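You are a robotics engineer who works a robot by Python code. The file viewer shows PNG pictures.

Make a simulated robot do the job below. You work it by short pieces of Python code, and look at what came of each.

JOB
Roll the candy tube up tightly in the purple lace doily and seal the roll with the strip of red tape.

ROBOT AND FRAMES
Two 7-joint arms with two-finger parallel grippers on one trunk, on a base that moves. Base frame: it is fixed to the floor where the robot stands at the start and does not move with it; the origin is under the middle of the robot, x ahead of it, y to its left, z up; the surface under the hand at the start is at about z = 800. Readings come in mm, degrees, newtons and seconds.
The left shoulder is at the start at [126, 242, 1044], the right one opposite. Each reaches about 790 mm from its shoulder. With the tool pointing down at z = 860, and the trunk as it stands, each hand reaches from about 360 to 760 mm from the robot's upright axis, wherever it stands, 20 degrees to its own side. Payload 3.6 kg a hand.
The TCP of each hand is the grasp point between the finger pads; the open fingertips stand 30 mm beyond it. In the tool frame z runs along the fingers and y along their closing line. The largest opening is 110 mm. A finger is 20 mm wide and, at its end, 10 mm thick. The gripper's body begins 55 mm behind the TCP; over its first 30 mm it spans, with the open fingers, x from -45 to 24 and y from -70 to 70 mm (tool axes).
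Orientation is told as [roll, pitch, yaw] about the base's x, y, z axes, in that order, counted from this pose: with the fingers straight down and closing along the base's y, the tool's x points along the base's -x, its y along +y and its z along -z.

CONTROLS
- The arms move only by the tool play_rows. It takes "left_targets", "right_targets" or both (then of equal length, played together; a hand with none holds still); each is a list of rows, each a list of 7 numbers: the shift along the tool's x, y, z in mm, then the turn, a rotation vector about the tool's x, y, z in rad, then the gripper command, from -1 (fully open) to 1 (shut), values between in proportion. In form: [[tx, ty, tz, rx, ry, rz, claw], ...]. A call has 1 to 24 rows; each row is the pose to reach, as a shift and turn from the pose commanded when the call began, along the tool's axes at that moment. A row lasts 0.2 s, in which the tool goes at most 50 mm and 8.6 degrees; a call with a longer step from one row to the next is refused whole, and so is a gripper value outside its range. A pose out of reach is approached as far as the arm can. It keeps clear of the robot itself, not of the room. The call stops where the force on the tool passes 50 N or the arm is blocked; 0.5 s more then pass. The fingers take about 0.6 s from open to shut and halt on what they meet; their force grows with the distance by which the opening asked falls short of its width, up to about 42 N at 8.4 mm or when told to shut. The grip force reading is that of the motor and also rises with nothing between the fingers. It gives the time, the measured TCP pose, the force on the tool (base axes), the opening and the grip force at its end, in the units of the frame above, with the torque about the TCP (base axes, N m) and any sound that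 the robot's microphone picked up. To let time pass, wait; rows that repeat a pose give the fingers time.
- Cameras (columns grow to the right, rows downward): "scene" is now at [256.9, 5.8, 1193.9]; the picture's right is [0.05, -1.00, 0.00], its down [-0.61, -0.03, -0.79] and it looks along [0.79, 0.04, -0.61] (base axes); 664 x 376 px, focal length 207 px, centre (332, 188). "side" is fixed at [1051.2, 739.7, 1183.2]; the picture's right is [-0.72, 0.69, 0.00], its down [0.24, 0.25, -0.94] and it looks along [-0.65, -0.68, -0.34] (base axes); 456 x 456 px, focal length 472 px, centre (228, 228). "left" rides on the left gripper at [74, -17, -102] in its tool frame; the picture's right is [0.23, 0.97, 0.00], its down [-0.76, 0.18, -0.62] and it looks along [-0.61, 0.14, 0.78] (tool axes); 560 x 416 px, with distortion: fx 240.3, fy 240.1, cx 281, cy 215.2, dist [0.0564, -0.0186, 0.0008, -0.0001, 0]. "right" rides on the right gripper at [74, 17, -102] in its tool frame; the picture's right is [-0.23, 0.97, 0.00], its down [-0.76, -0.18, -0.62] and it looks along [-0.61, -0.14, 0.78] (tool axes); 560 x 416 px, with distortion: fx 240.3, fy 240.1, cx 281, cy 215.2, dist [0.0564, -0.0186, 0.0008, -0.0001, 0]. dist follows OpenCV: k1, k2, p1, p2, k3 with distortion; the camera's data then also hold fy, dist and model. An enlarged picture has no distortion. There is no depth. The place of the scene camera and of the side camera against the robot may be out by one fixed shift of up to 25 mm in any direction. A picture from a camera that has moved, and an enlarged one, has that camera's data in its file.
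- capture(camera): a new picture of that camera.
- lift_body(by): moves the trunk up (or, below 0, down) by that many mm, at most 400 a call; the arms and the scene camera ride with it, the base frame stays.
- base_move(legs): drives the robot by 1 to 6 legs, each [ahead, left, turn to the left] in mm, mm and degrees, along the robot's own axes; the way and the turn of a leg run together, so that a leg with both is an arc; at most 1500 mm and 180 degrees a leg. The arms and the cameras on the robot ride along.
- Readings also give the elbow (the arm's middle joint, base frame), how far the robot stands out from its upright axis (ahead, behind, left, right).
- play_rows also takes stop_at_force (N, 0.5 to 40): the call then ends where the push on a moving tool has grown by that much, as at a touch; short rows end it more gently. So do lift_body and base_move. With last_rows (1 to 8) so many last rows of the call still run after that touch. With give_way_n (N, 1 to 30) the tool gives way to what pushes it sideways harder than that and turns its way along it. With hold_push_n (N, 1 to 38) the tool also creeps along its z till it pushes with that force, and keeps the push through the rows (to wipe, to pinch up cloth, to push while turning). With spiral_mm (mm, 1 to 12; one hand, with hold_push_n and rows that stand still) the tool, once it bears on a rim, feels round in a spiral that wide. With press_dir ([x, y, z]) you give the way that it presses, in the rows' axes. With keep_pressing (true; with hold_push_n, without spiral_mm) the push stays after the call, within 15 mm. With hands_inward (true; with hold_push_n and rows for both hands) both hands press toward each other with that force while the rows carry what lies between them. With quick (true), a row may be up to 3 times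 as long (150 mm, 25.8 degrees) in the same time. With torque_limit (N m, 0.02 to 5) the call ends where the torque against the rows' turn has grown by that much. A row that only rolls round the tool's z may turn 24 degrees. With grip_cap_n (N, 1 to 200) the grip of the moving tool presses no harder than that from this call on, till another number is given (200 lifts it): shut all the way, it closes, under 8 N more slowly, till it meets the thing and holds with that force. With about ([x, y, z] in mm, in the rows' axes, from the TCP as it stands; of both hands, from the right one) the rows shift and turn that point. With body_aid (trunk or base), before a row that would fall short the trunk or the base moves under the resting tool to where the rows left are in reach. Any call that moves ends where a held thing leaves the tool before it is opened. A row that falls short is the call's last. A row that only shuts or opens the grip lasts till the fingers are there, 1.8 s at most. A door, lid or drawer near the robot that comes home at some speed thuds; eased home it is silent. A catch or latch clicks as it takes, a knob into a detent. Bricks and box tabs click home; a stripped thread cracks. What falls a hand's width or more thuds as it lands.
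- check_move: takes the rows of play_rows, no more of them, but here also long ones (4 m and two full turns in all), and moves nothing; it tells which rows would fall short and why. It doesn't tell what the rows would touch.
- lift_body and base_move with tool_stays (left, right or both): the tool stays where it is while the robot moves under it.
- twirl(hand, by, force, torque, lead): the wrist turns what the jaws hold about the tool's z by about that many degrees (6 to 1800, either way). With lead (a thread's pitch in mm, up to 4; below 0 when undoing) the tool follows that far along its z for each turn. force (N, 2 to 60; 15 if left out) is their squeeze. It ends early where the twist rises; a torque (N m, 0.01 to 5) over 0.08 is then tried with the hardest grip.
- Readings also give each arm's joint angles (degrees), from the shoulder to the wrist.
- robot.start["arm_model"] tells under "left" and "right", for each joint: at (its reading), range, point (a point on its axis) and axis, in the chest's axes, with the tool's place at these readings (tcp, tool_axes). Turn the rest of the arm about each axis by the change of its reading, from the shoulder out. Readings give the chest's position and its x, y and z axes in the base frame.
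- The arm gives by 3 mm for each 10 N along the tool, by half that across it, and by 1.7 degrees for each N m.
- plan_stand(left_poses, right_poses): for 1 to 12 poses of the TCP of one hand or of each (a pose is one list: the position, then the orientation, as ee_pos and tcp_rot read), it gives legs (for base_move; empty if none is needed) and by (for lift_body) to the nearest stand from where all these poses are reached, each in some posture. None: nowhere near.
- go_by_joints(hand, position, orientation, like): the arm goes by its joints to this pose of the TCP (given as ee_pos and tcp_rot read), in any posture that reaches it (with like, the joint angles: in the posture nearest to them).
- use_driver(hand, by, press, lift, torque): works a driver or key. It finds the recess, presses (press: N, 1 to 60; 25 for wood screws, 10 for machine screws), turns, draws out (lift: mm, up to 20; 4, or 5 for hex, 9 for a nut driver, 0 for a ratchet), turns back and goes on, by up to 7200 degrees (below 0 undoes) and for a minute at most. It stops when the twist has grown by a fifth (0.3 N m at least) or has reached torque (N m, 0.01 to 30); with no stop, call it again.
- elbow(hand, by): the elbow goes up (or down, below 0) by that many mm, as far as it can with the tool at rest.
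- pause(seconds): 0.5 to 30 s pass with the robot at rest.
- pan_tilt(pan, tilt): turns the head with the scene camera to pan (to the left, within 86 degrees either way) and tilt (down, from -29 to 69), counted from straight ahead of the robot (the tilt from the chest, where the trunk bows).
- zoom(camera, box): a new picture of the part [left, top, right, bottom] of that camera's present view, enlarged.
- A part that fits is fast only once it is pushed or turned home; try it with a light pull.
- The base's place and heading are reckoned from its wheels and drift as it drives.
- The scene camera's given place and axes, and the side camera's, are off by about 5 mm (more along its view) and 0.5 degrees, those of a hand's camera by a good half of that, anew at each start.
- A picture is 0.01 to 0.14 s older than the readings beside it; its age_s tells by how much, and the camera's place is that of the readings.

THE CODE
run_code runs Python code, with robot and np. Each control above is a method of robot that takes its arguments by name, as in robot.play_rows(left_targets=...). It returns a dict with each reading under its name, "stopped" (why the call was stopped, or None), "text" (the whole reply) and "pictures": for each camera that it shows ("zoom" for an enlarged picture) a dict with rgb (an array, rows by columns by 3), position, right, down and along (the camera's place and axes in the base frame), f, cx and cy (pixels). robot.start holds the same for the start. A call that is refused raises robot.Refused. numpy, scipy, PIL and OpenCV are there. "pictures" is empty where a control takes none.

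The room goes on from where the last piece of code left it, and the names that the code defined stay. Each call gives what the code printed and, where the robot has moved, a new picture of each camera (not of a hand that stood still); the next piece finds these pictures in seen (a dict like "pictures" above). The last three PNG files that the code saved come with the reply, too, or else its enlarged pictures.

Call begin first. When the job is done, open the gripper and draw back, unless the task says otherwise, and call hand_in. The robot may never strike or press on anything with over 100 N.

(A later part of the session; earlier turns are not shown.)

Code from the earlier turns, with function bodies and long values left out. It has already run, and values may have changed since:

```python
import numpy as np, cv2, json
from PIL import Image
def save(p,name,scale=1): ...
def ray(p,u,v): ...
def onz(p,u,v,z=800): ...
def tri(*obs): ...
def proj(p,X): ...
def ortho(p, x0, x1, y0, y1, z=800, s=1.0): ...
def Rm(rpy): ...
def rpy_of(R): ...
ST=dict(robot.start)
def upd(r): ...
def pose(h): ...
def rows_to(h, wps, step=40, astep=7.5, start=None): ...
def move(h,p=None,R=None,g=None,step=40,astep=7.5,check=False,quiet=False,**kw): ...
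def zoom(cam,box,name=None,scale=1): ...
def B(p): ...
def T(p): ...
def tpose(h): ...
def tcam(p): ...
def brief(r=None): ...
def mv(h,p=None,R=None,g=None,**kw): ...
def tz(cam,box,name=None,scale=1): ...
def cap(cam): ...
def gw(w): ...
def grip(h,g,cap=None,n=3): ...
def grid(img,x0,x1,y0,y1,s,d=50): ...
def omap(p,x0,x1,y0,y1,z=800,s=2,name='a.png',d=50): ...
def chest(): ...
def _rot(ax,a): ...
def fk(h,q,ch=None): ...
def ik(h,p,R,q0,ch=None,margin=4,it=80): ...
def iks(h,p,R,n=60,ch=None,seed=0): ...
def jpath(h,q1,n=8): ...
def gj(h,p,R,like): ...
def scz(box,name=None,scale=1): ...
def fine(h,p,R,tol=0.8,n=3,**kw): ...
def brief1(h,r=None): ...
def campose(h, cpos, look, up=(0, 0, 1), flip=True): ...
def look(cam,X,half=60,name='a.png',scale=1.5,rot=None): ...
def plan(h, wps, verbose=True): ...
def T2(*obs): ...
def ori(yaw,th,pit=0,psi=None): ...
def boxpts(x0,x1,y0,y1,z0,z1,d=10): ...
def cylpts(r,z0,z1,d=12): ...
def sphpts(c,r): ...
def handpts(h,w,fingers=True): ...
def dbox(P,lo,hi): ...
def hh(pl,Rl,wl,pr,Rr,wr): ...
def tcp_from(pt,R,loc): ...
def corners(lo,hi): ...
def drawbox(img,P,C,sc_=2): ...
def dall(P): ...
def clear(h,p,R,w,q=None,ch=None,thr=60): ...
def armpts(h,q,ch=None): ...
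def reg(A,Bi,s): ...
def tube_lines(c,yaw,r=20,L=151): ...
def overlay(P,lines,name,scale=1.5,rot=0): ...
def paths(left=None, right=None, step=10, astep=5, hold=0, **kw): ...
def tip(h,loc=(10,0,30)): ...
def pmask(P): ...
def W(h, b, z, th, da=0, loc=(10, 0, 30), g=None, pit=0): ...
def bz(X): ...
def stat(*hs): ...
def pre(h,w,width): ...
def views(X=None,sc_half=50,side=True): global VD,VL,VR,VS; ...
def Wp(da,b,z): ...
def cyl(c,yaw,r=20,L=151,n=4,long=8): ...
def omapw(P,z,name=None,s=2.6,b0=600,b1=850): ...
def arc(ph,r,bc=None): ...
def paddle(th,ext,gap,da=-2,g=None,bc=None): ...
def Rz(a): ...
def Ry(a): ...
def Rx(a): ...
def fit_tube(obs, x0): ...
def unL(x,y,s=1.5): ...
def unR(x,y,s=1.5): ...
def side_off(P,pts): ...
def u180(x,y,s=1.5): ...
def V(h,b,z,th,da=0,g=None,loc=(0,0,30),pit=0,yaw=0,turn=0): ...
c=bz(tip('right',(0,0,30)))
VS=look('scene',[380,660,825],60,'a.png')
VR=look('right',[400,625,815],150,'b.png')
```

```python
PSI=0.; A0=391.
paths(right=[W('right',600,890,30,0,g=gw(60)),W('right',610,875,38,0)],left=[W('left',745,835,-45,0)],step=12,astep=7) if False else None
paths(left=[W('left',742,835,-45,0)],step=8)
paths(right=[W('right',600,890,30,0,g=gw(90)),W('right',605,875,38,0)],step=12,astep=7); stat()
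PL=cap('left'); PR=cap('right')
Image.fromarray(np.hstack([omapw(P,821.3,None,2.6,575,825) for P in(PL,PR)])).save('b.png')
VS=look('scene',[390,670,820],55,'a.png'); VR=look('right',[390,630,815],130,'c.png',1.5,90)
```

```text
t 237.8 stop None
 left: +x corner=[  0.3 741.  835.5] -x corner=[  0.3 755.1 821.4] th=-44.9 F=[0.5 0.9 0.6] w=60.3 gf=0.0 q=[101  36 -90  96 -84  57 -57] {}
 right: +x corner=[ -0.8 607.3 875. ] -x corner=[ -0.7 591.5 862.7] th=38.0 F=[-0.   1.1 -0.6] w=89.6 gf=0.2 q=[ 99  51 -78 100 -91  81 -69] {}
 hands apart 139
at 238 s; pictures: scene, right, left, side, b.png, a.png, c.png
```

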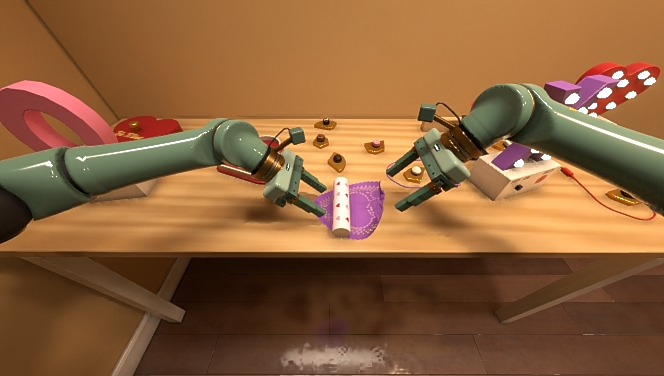

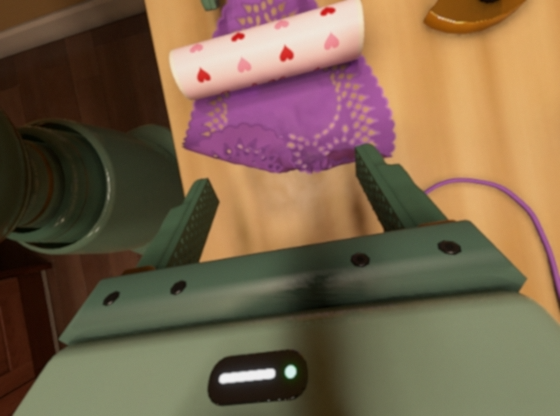

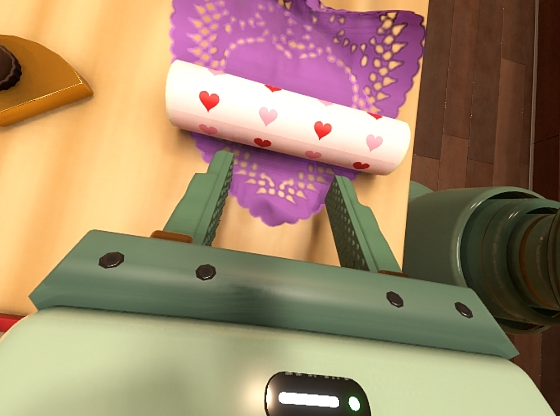

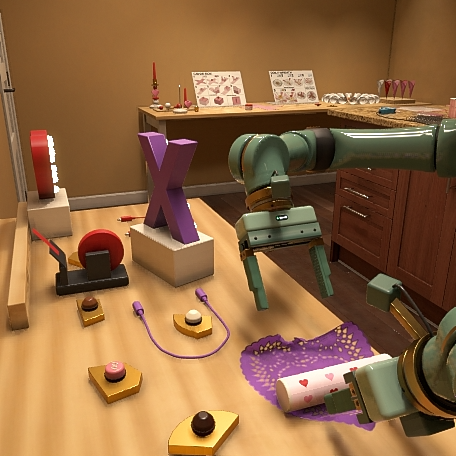

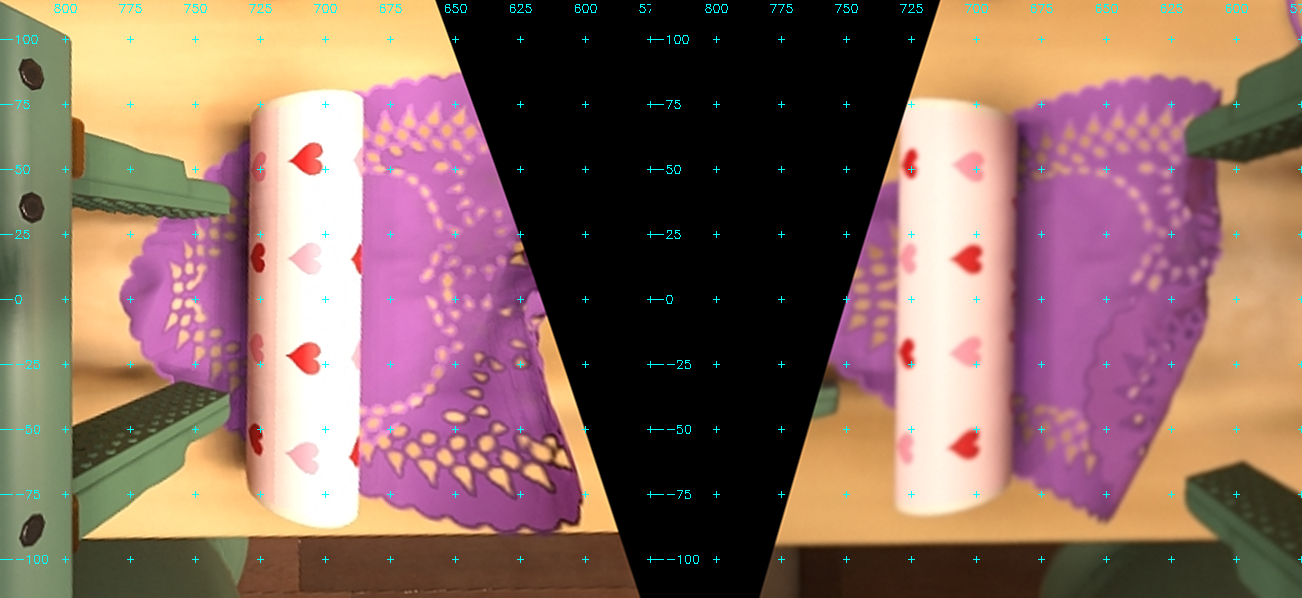

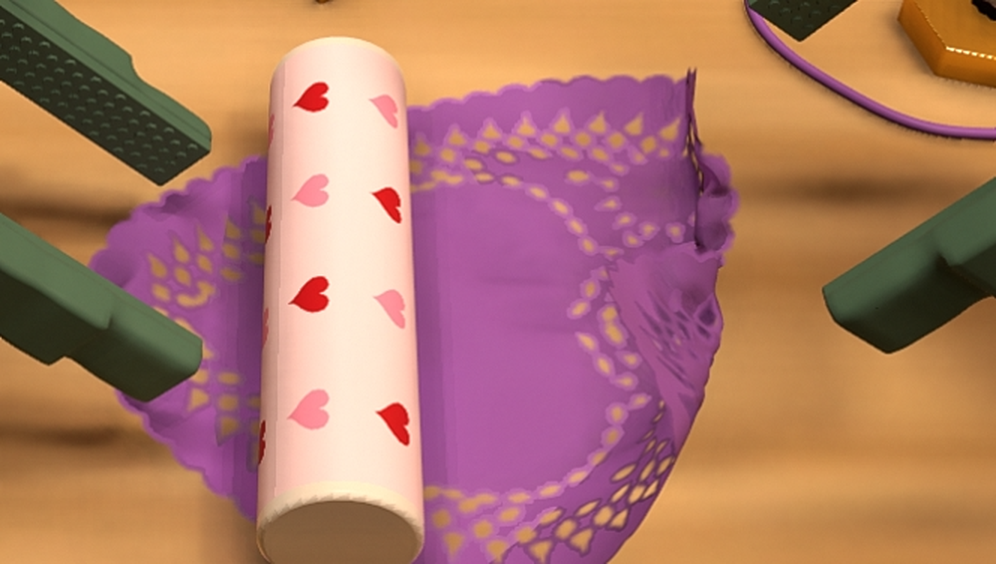

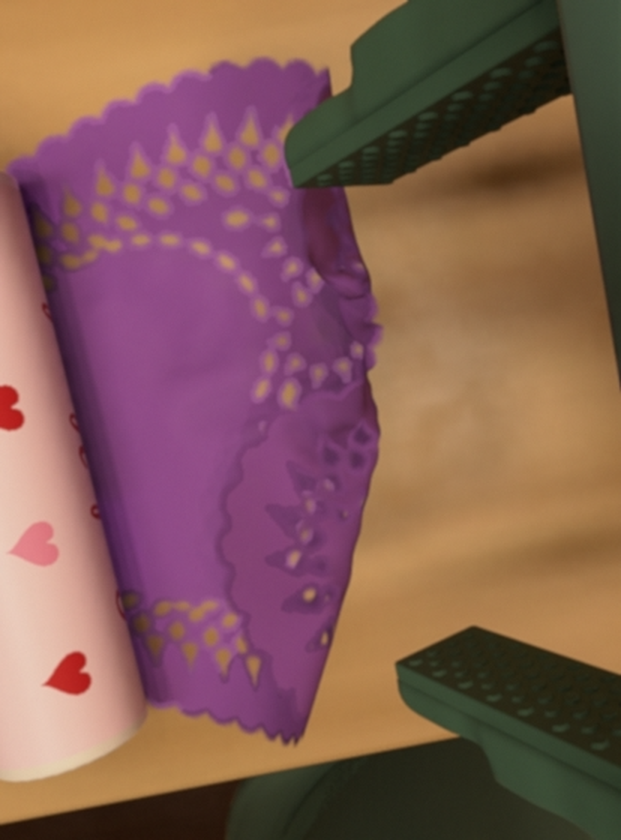

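```python
PSI=-0.3; A0=390.; BC=708.
paths(left=[W('left',733,826,-50,0,g=gw(50)),W('left',729,820.5,-50,0)],right=[W('right',595,840,36,-35,g=gw(20)),W('right',597,817,36,-35)],step=6)
paths(right=[W('right',603,814.5,36,-35),W('right',634,814.5,36,-35)],step=4,stop_at_force=5); stat()
wp=[]
for al in np.arange(0,41,5):
    bc=BC-20.5*np.radians(al); ph=np.radians(273-al)
    wp.append(W('left',bc-20*np.sin(ph),821.3-20*np.cos(ph),-50,0))
paths(left=wp,step=4,stop_at_force=5); stat('left')
views([390,680,820],55)
```

```text
t 244.0 stop None
 left: +x corner=[  0.4 729.7 820.3] -x corner=[  0.4 742.5 804.9] th=-50.2 F=[0.6 0.2 0.3] w=50.1 gf=0.0 q=[ 95  35 -88  94 -81  53 -61] {'tab': 19}
 right: +x corner=[-37.3 633.6 814.1] -x corner=[-37.3 617.4 802.3] th=36.1 F=[-0.5  0.4  0.1] w=22.2 gf=0.1 q=[ 92  51 -80 109 -99  72 -58] {'tab': 21}
 hands apart 96
t 246.7 stop None
 left: +x corner=[ -1.1 707.6 832.8] -x corner=[ -1.  720.3 817.4] th=-50.3 F=[-0.3  0.8  0.9] w=50.5 gf=0.1 q=[ 96  32 -88  94 -82  53 -57] {}
 hands apart 76
at 248 s; pictures: scene, right, left, side, a.png, b.png, c.png
```

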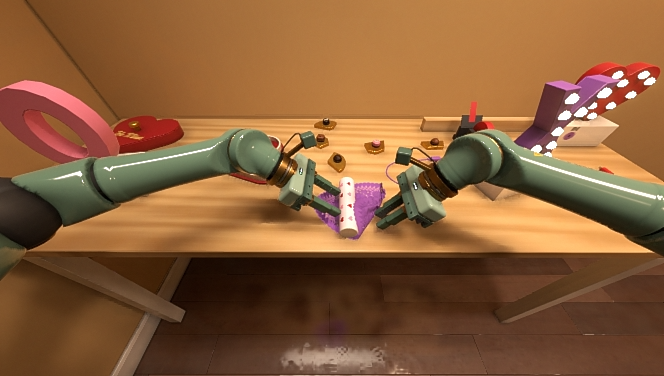

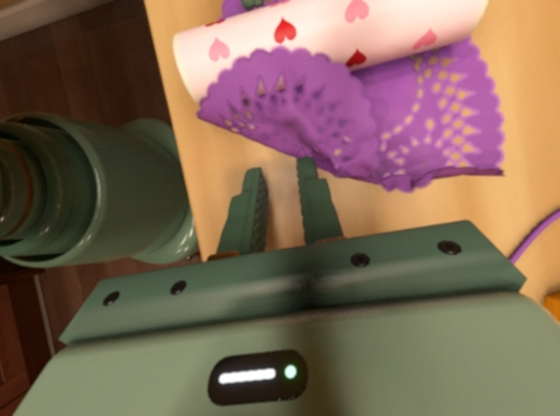

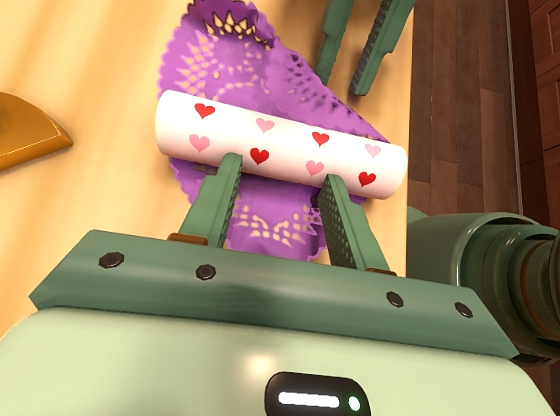

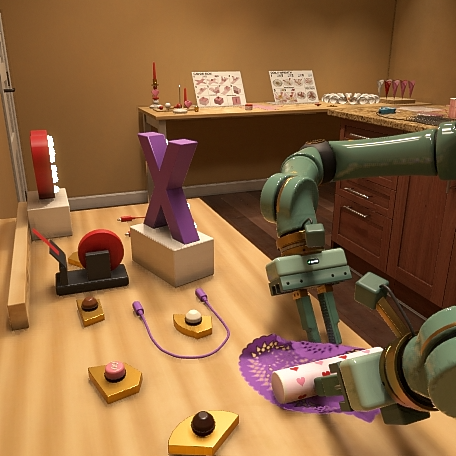

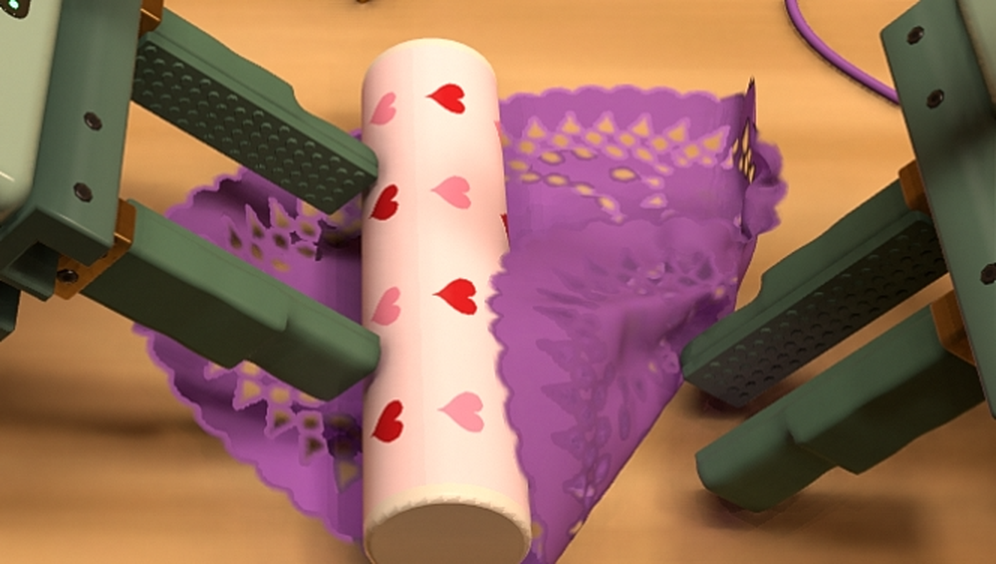

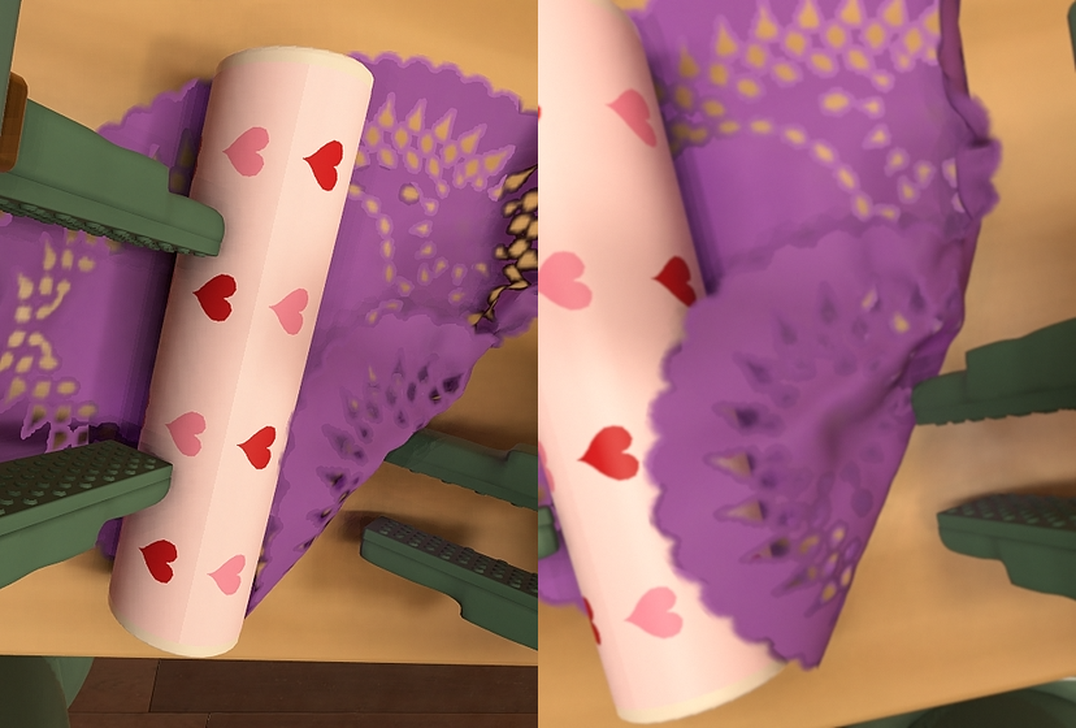

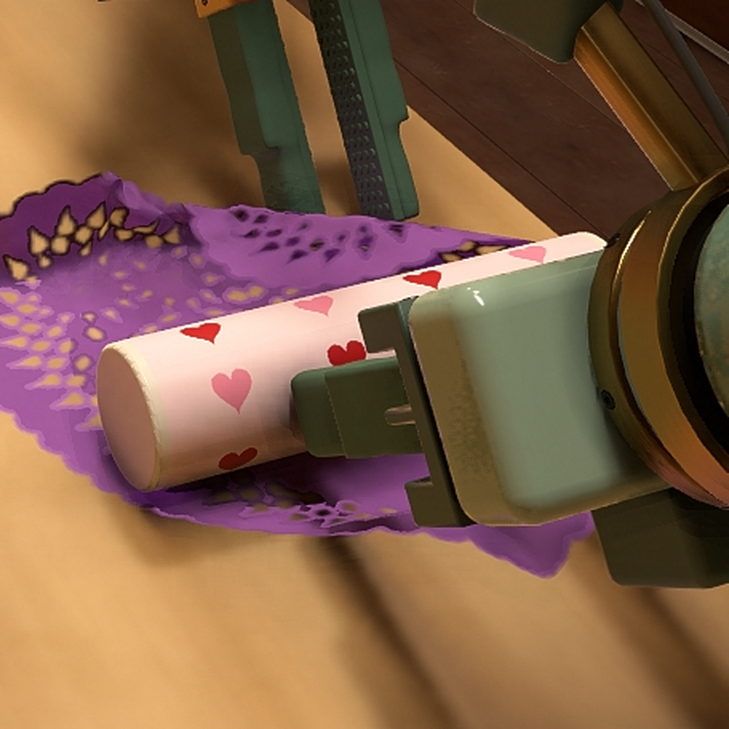

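```python
VS=look('scene',[375,660,825],42,'a.png'); VR=look('right',[370,660,830],130,'b.png',1.6,90); VL=look('left',[370,665,830],130,'c.png',1.6,-90)
```

```text
at 248 s; pictures: a.png, b.png, c.png
```

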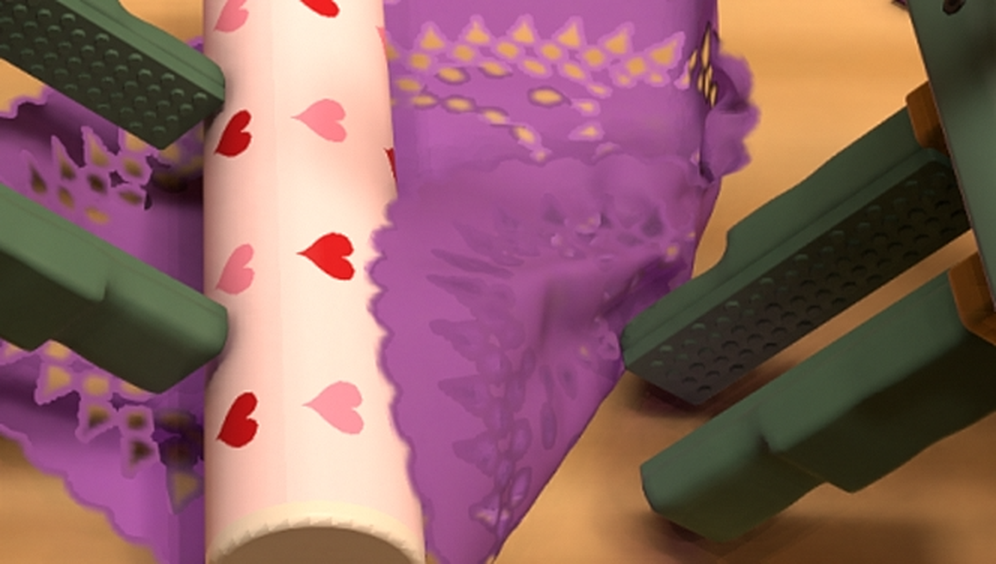

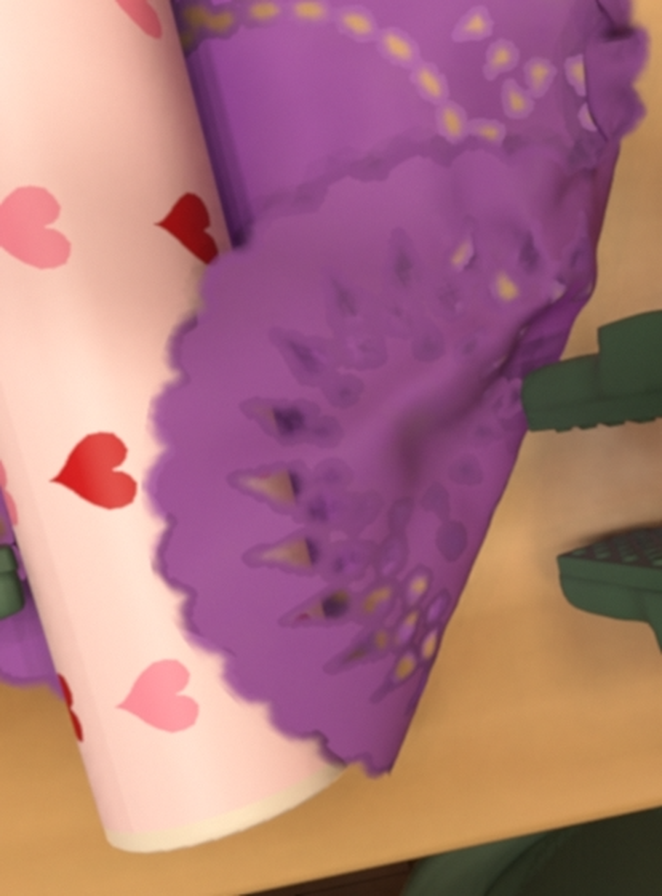

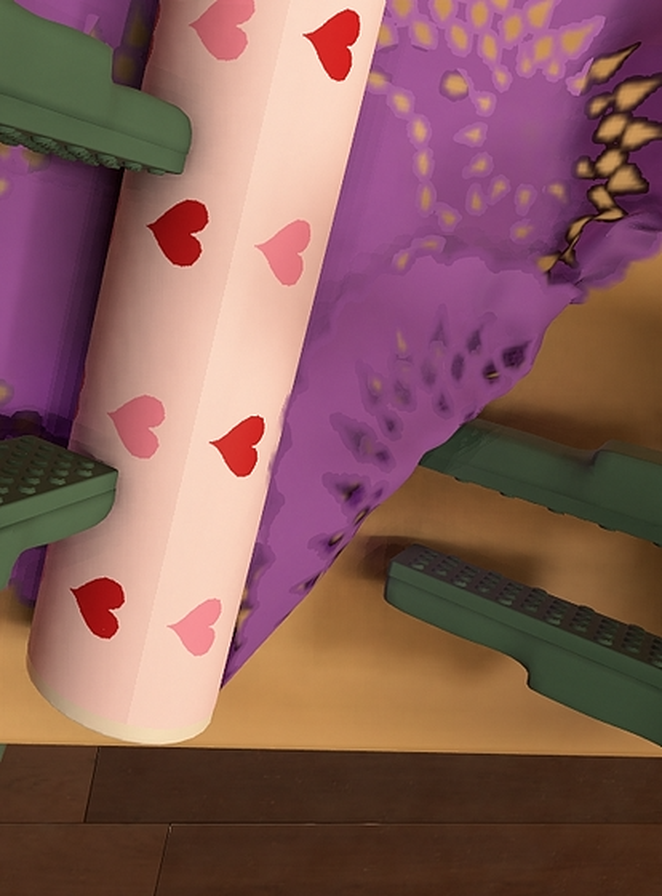

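```python
def uR(x,y,s=1.6): return (559-y/s,x/s)
def uL(x,y,s=1.6): return (y/s,415-x/s)
for n,a_,b_ in(('edge',(368,265),(145,482)),('spike',(432,277),(232,483)),('spike2',(430,326),(243,555)),('heart',(298,254),(50,480)),('heart2',(303,405),(118,706)),('notch',(712,178),(605,140))):
    X,e=tri((VS,a_[0]/1.5,a_[1]/1.5),(VR,*uR(*b_))); print(n,bz(X),e)
print(bz(tri((VL,*uL(210,443)),(VR,*uR(50,480)))[0]),bz(tri((VL,*uL(168,624)),(VR,*uR(118,706)))[0]))
```

```text
edge [-19.6 684.3 834.8] [0.7, 0.7]
spike [-22.  672.8 834.4] [0.8, 0.8]
spike2 [-32.7 674.  834. ] [0.7, 0.7]
heart [-17.  697.  834.8] [0.5, 0.5]
heart2 [-51.2 697.1 835. ] [0.9, 0.9]
notch [ 21.5 611.7 813.4] [1.3, 1.3]
[-18.2 695.3 836.8] [-52.2 695.5 836.6]
at 248 s; pictures: none, as the robot has not moved
```

```python
BC=691.5; ZC=820.8
paths(left=[W('left',710,830,-50,0),W('left',712,822,-52,0,g=gw(12))],right=[W('right',615,816,36,-35),W('right',590,822,36,-20,g=gw(50))],step=4,hold=1)
paths(right=[W('right',590,817,36,2,g=gw(80)),W('right',598,815,36,2)],step=6,hold=1); stat()
paths(right=[W('right',b,z,36,2) for b,z in((606,815.5),(612,821),(618,832))],step=3); stat('right')
views([390,665,825],55)
```

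```text
t 252.4 stop None
 left: +x corner=[  0.7 711.8 822.9] -x corner=[  0.7 724.2 807.2] th=-51.6 F=[ 0.5 -0.4  0.9] w=12.6 gf=0.0 q=[ 94  33 -87  94 -81  51 -59] {'tab': 21}
 right: +x corner=[  1.9 597.2 814.7] -x corner=[  2.  581.1 803. ] th=36.0 F=[ 0.4 -0.5  0.9] w=79.3 gf=0.1 q=[ 93  51 -79  99 -95  77 -70] {'cable': 0, 'tab': 21}
 hands apart 117
t 255.0 stop None
 right: +x corner=[  1.4 619.1 831.4] -x corner=[  1.4 602.9 819.7] th=36.0 F=[ 0.5 -0.6  0.8] w=79.3 gf=0.1 q=[ 95  49 -78 100 -96  78 -66] {'cable': 18}
 hands apart 96
at 255 s; pictures: scene, right, left, side, a.png, b.png, c.png
```

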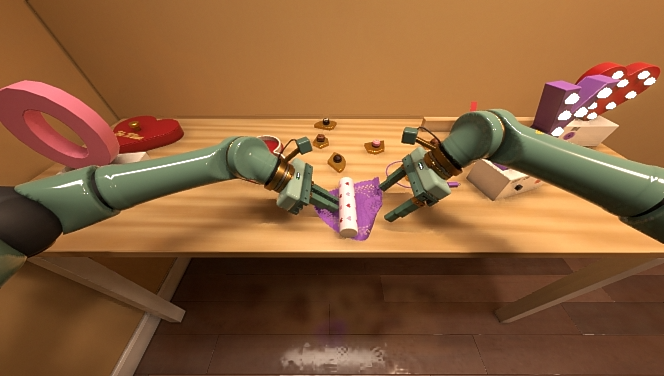

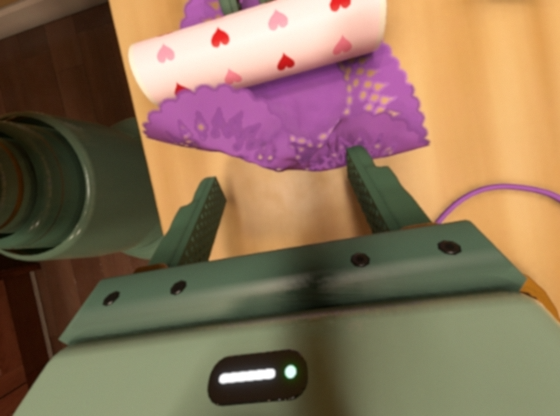

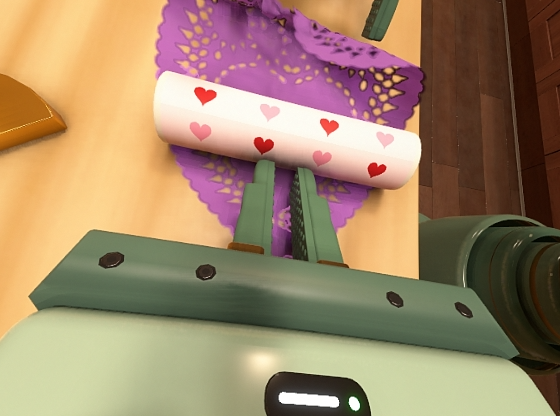

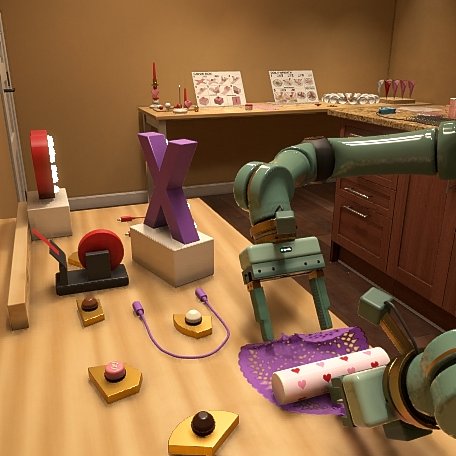

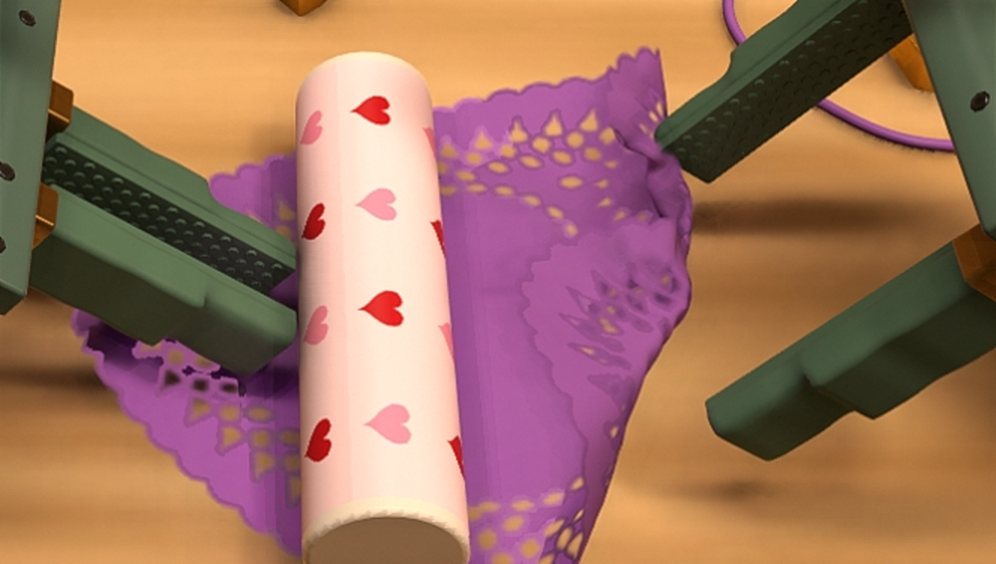

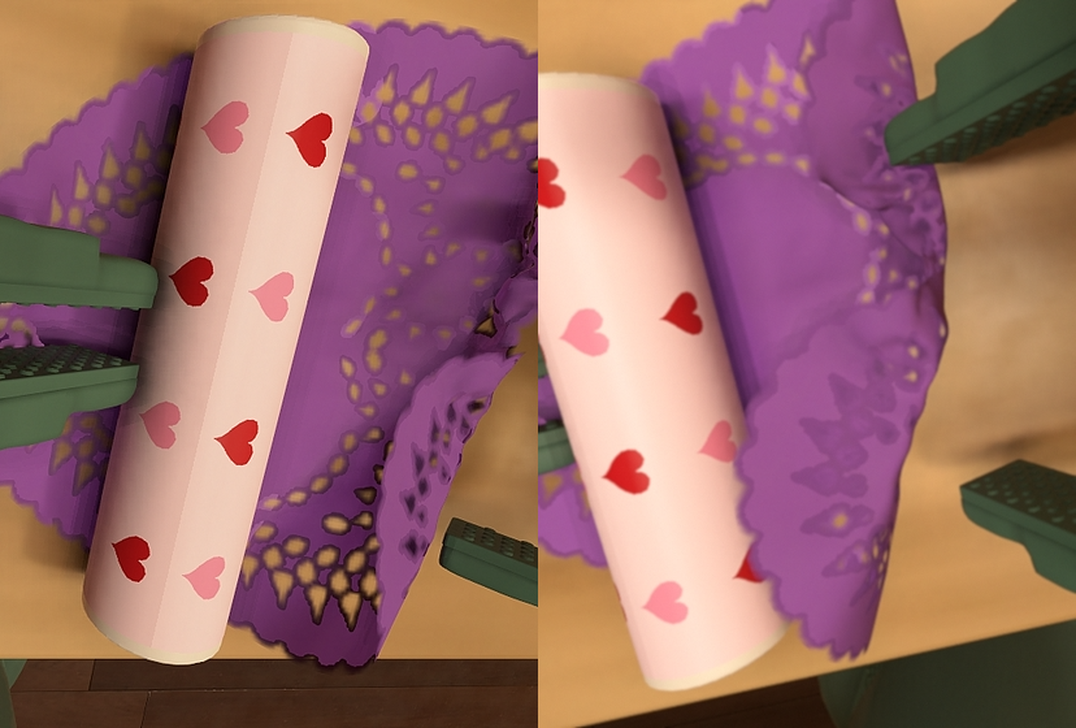

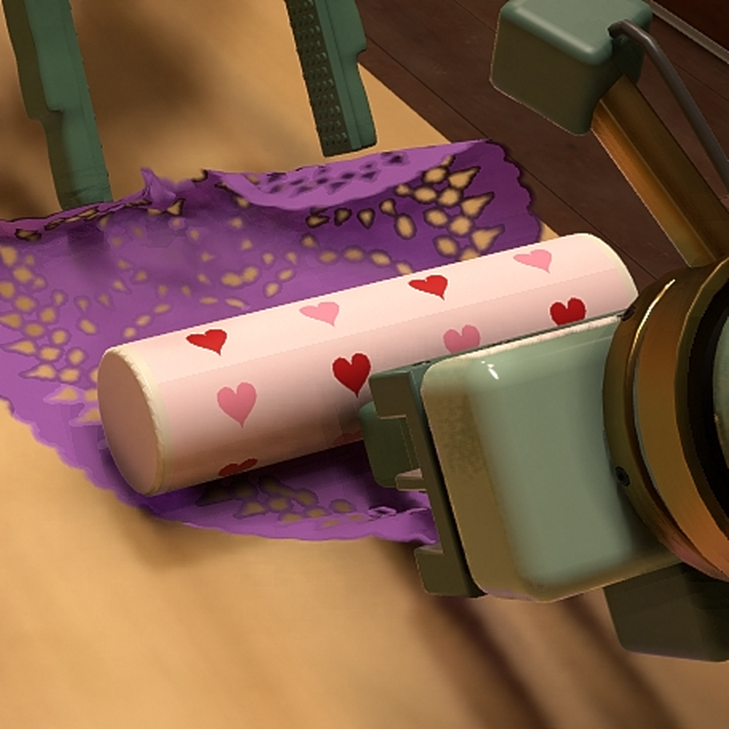

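```python
paths(right=[W('right',b,z,36,0) for b,z in((610,828),(604,820),(604,814.5))],step=3,hold=1); stat('right')
VS=look('scene',[400,640,815],40,'a.png'); VD=tz('side',[225,300,385,440],'c.png',1.6)
paths(right=[W('right',b,z,36,0) for b,z in((616,814.5),(628,817))],step=3); stat('right')
VS=look('scene',[400,640,815],40,'b.png')
```

```text
t 257.3 stop None
 right: +x corner=[  1.1 602.9 815.6] -x corner=[  1.2 586.7 803.9] th=36.0 F=[ 0.1  0.4 -0.6] w=79.3 gf=0.0 q=[ 93  51 -79  99 -95  77 -69] {'cable': 0, 'tab': 22}
 hands apart 111
t 259.8 stop None
 right: +x corner=[ -0.9 627.4 817. ] -x corner=[ -0.8 611.3 805.3] th=36.0 F=[1.  0.6 0.5] w=79.3 gf=0.1 q=[ 94  48 -80 100 -96  75 -65] {'cable': 15, 'tab': 24}
 hands apart 87
at 260 s; pictures: scene, right, side, a.png, c.png, b.png
```

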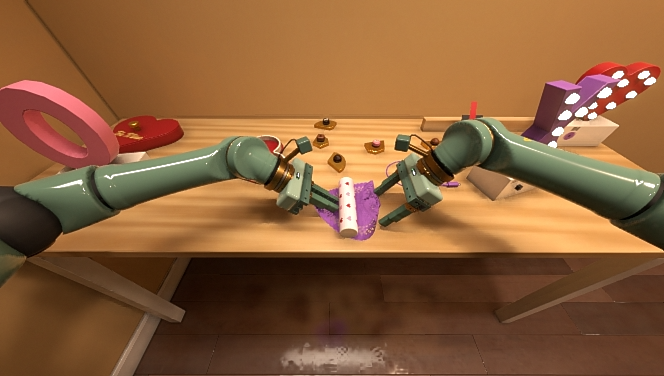

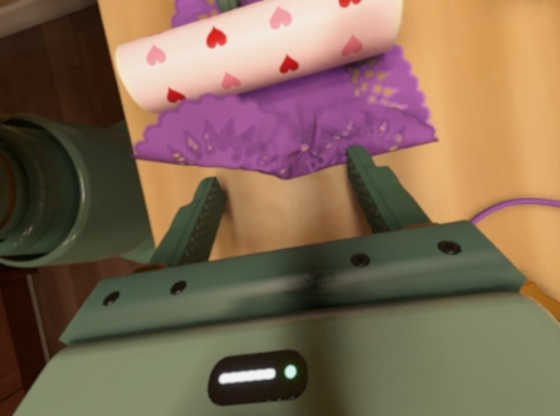

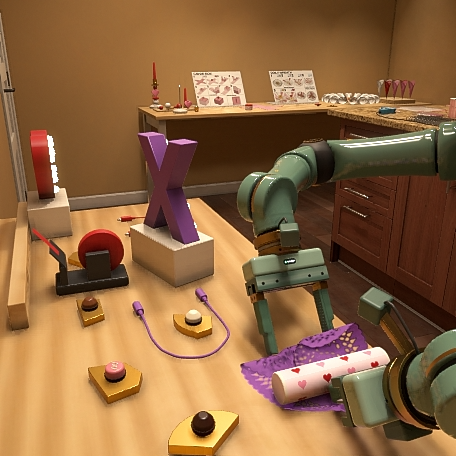

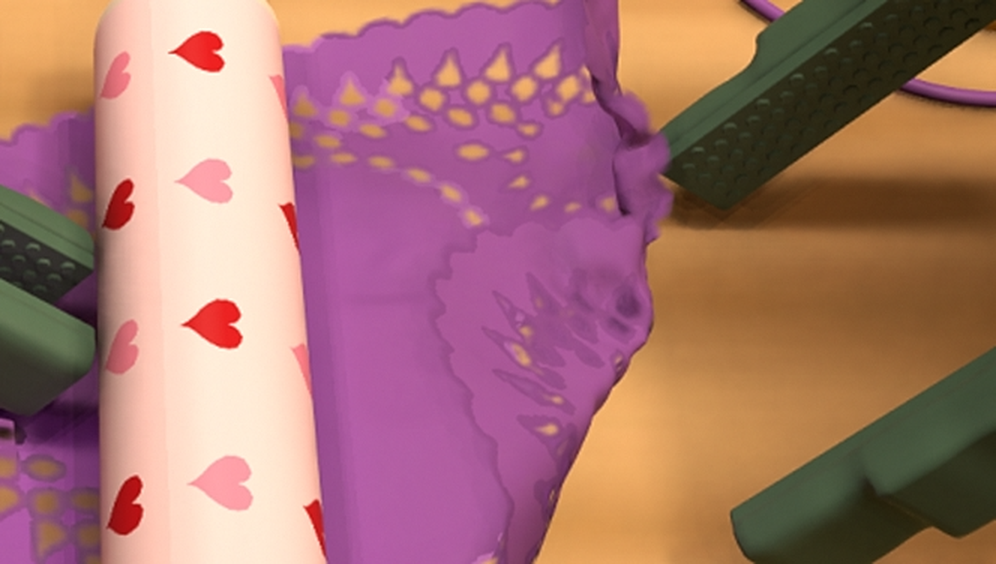

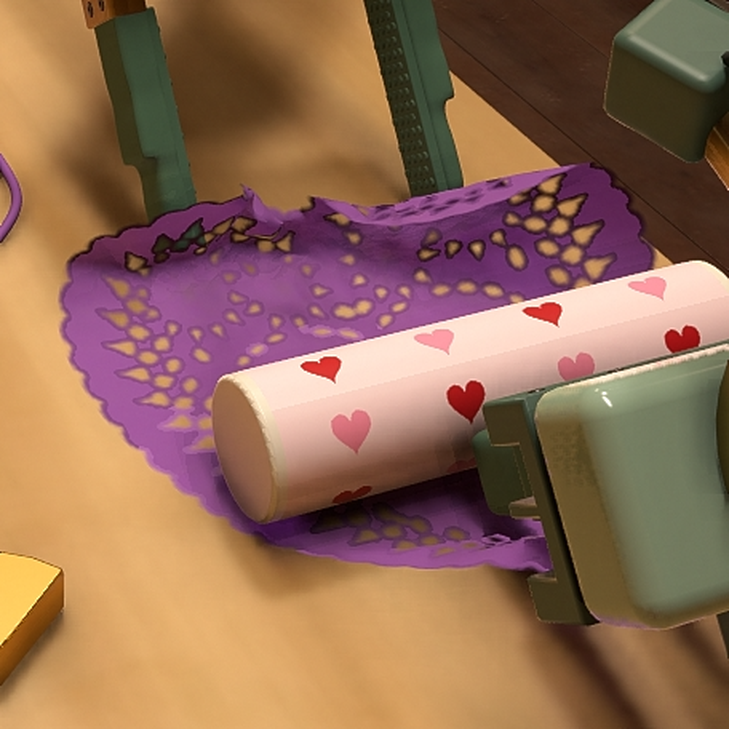

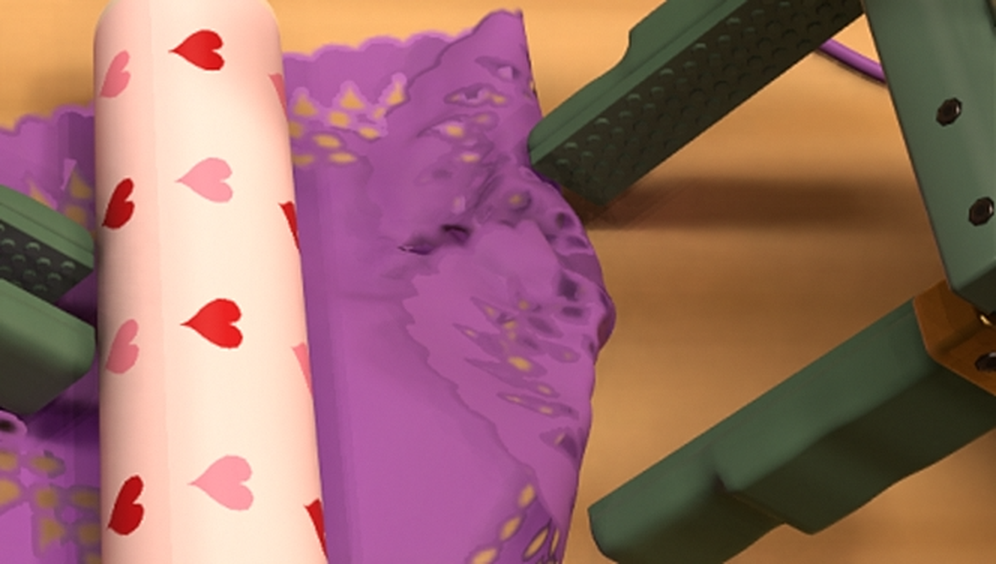

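```python
paths(right=[W('right',b,z,36,0) for b,z in((632,823),(636,832),(641,841))],step=3); stat('right')
views([390,660,830],52)
```

```text
t 262.5 stop None
 right: +x corner=[ -1.2 642.4 839.8] -x corner=[ -1.3 626.2 828. ] th=35.9 F=[-0.4 -0.4 -0.4] w=79.3 gf=0.1 q=[ 97  46 -80 100 -96  77 -62] {}
 hands apart 75
at 263 s; pictures: scene, right, side, a.png, b.png, c.png
```

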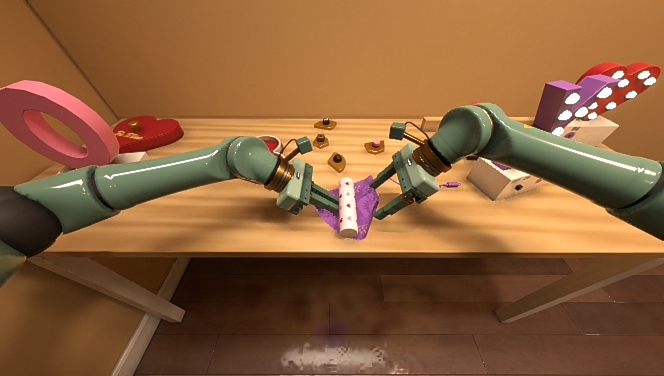

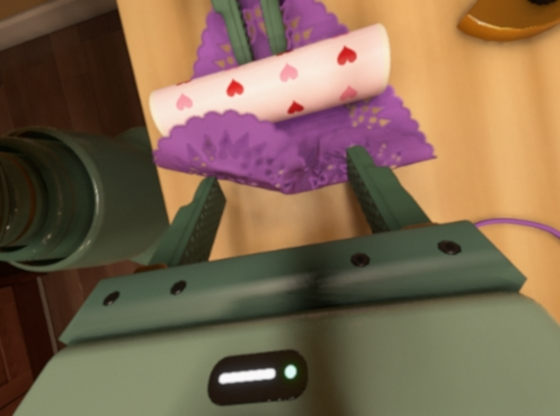

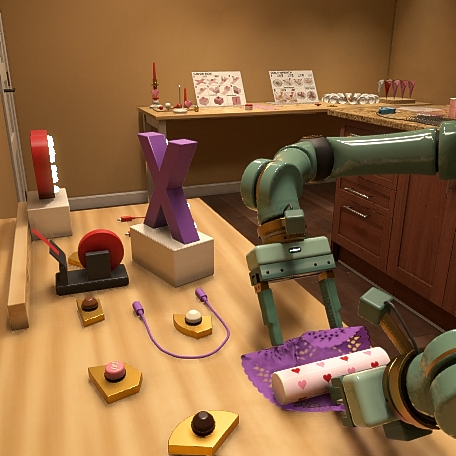

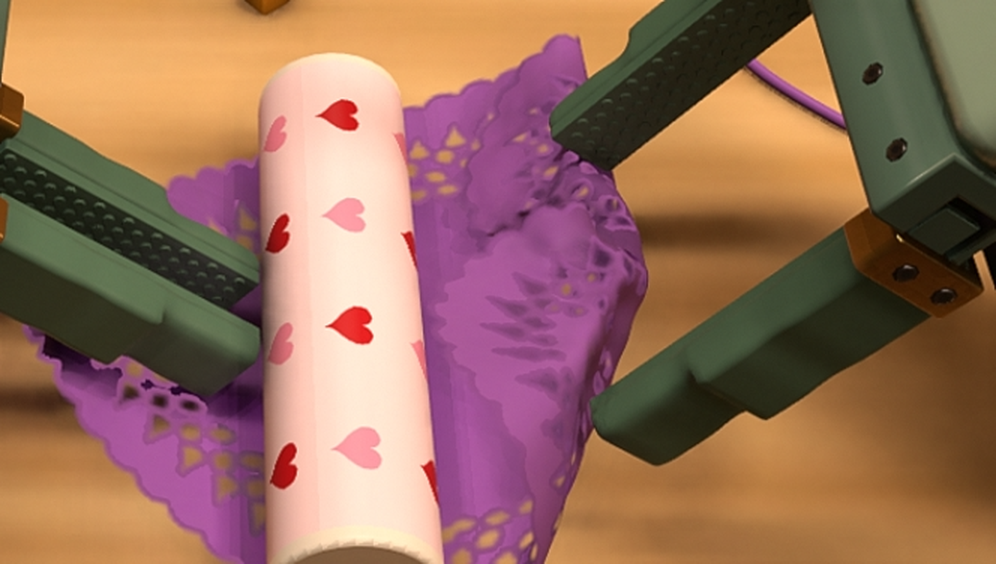

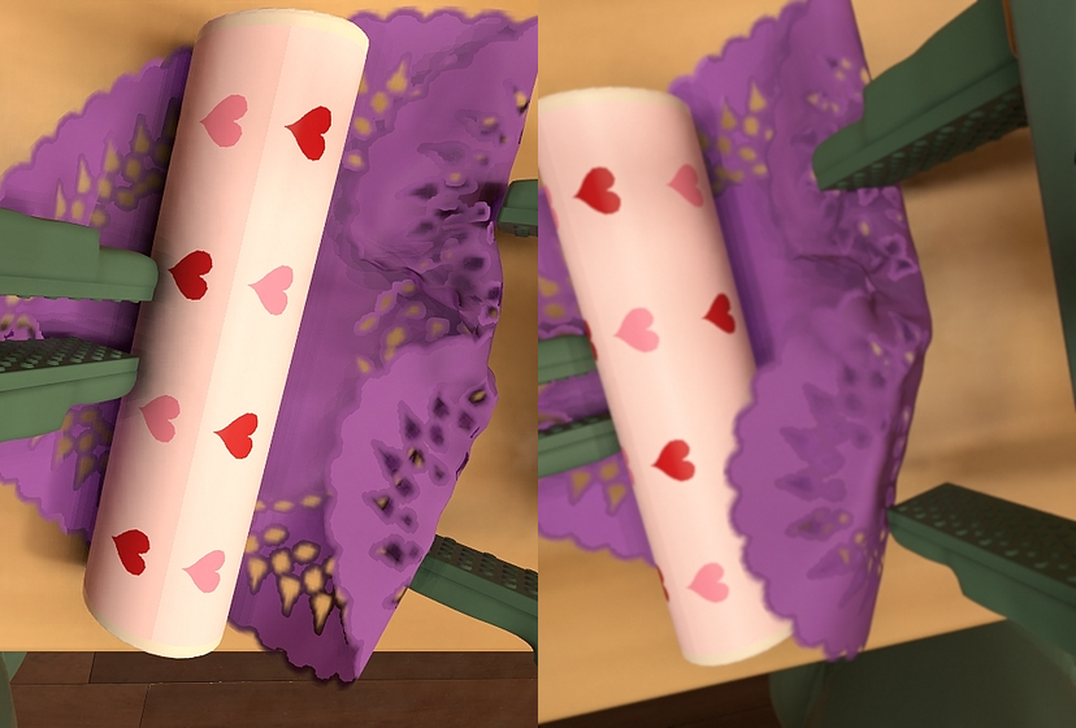

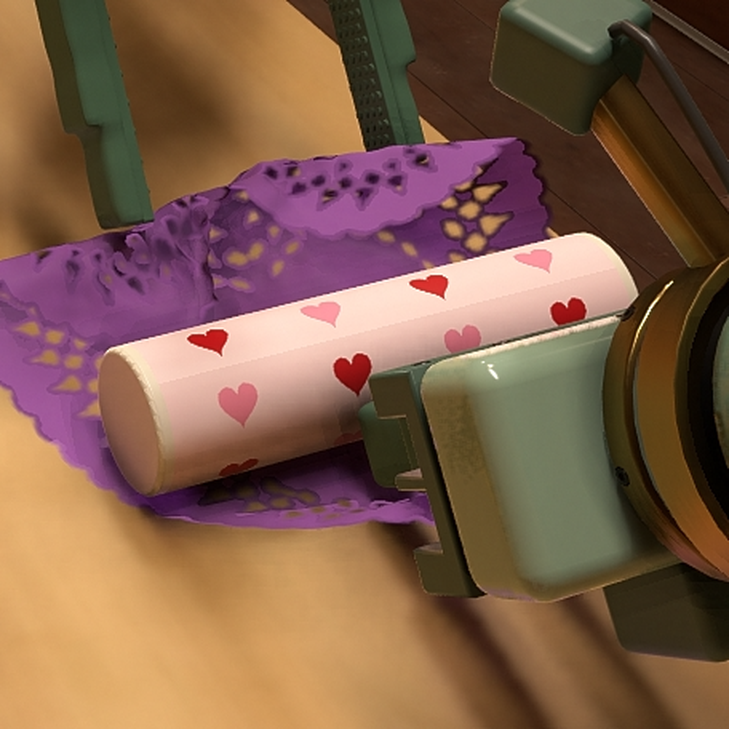

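```python
paths(right=[W('right',b,z,36,0) for b,z in((632,836),(615,832),(595,835))],step=4)
paths(right=[W('right',530,870,40,-30)],left=[W('left',730,850,-45,0)],step=12)
w=V('left',640,880,0,45); pre('left',w,30); print(hh(w[0],w[1],30,*tpose('right'),80))
w=V('left',607,808,0,45); pre('left',w,30); print(hh(w[0],w[1],30,*tpose('right'),80))
w=V('left',680,870,-35,45); pre('left',w,30); print(hh(w[0],w[1],30,*tpose('right'),80))
plan('left',[V('left',700,890,-20,30)[:2],V('left',620,870,0,45)[:2],V('left',607,808,0,45)[:2],V('left',680,870,-35,45)[:2]])
stat(); VS=look('scene',[400,650,815],45,'a.png'); VD=tz('side',[225,300,385,440],'c.png',1.6)
```

```text
left [ 118.  -19.  -98.   35. -112.  112. -164.] 0.001 {}
64.26808104243918
left [ 107.  -19.  -93.   38. -120.  103. -154.] 0.0877 {'choc2': 53, 'cable': 0, 'tab': 33}
24.26754100337446
left [ 109.   16.  -91.   75.  -88.   72. -146.] 0.0001 {}
130.3373972120005
left hand would fall short: row 2, 3 (row 2: joint 2 at its end (1 is at the shoulder); short by 4.0 mm and 1.0 degrees; another posture of the arm reaches the last pose; with body_aid the robot looks for a place from which the rows are in reach)
t 267.9 stop None
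 left: +x corner=[ -0.1 731.5 850.4] -x corner=[ -0.1 745.6 836.2] th=-45.2 F=[ 0.1 -0.4  0.2] w=12.6 gf=0.1 q=[102  34 -89  96 -84  59 -55] {}
 right: +x corner=[-28.9 530.6 869.7] -x corner=[-28.8 515.3 856.8] th=40.1 F=[-0.2 -0.6 -0.5] w=79.3 gf=0.0 q=[ 95  65 -75 104 -86  83 -79] {}
 hands apart 202
at 268 s; pictures: scene, right, left, side, a.png, c.png
```

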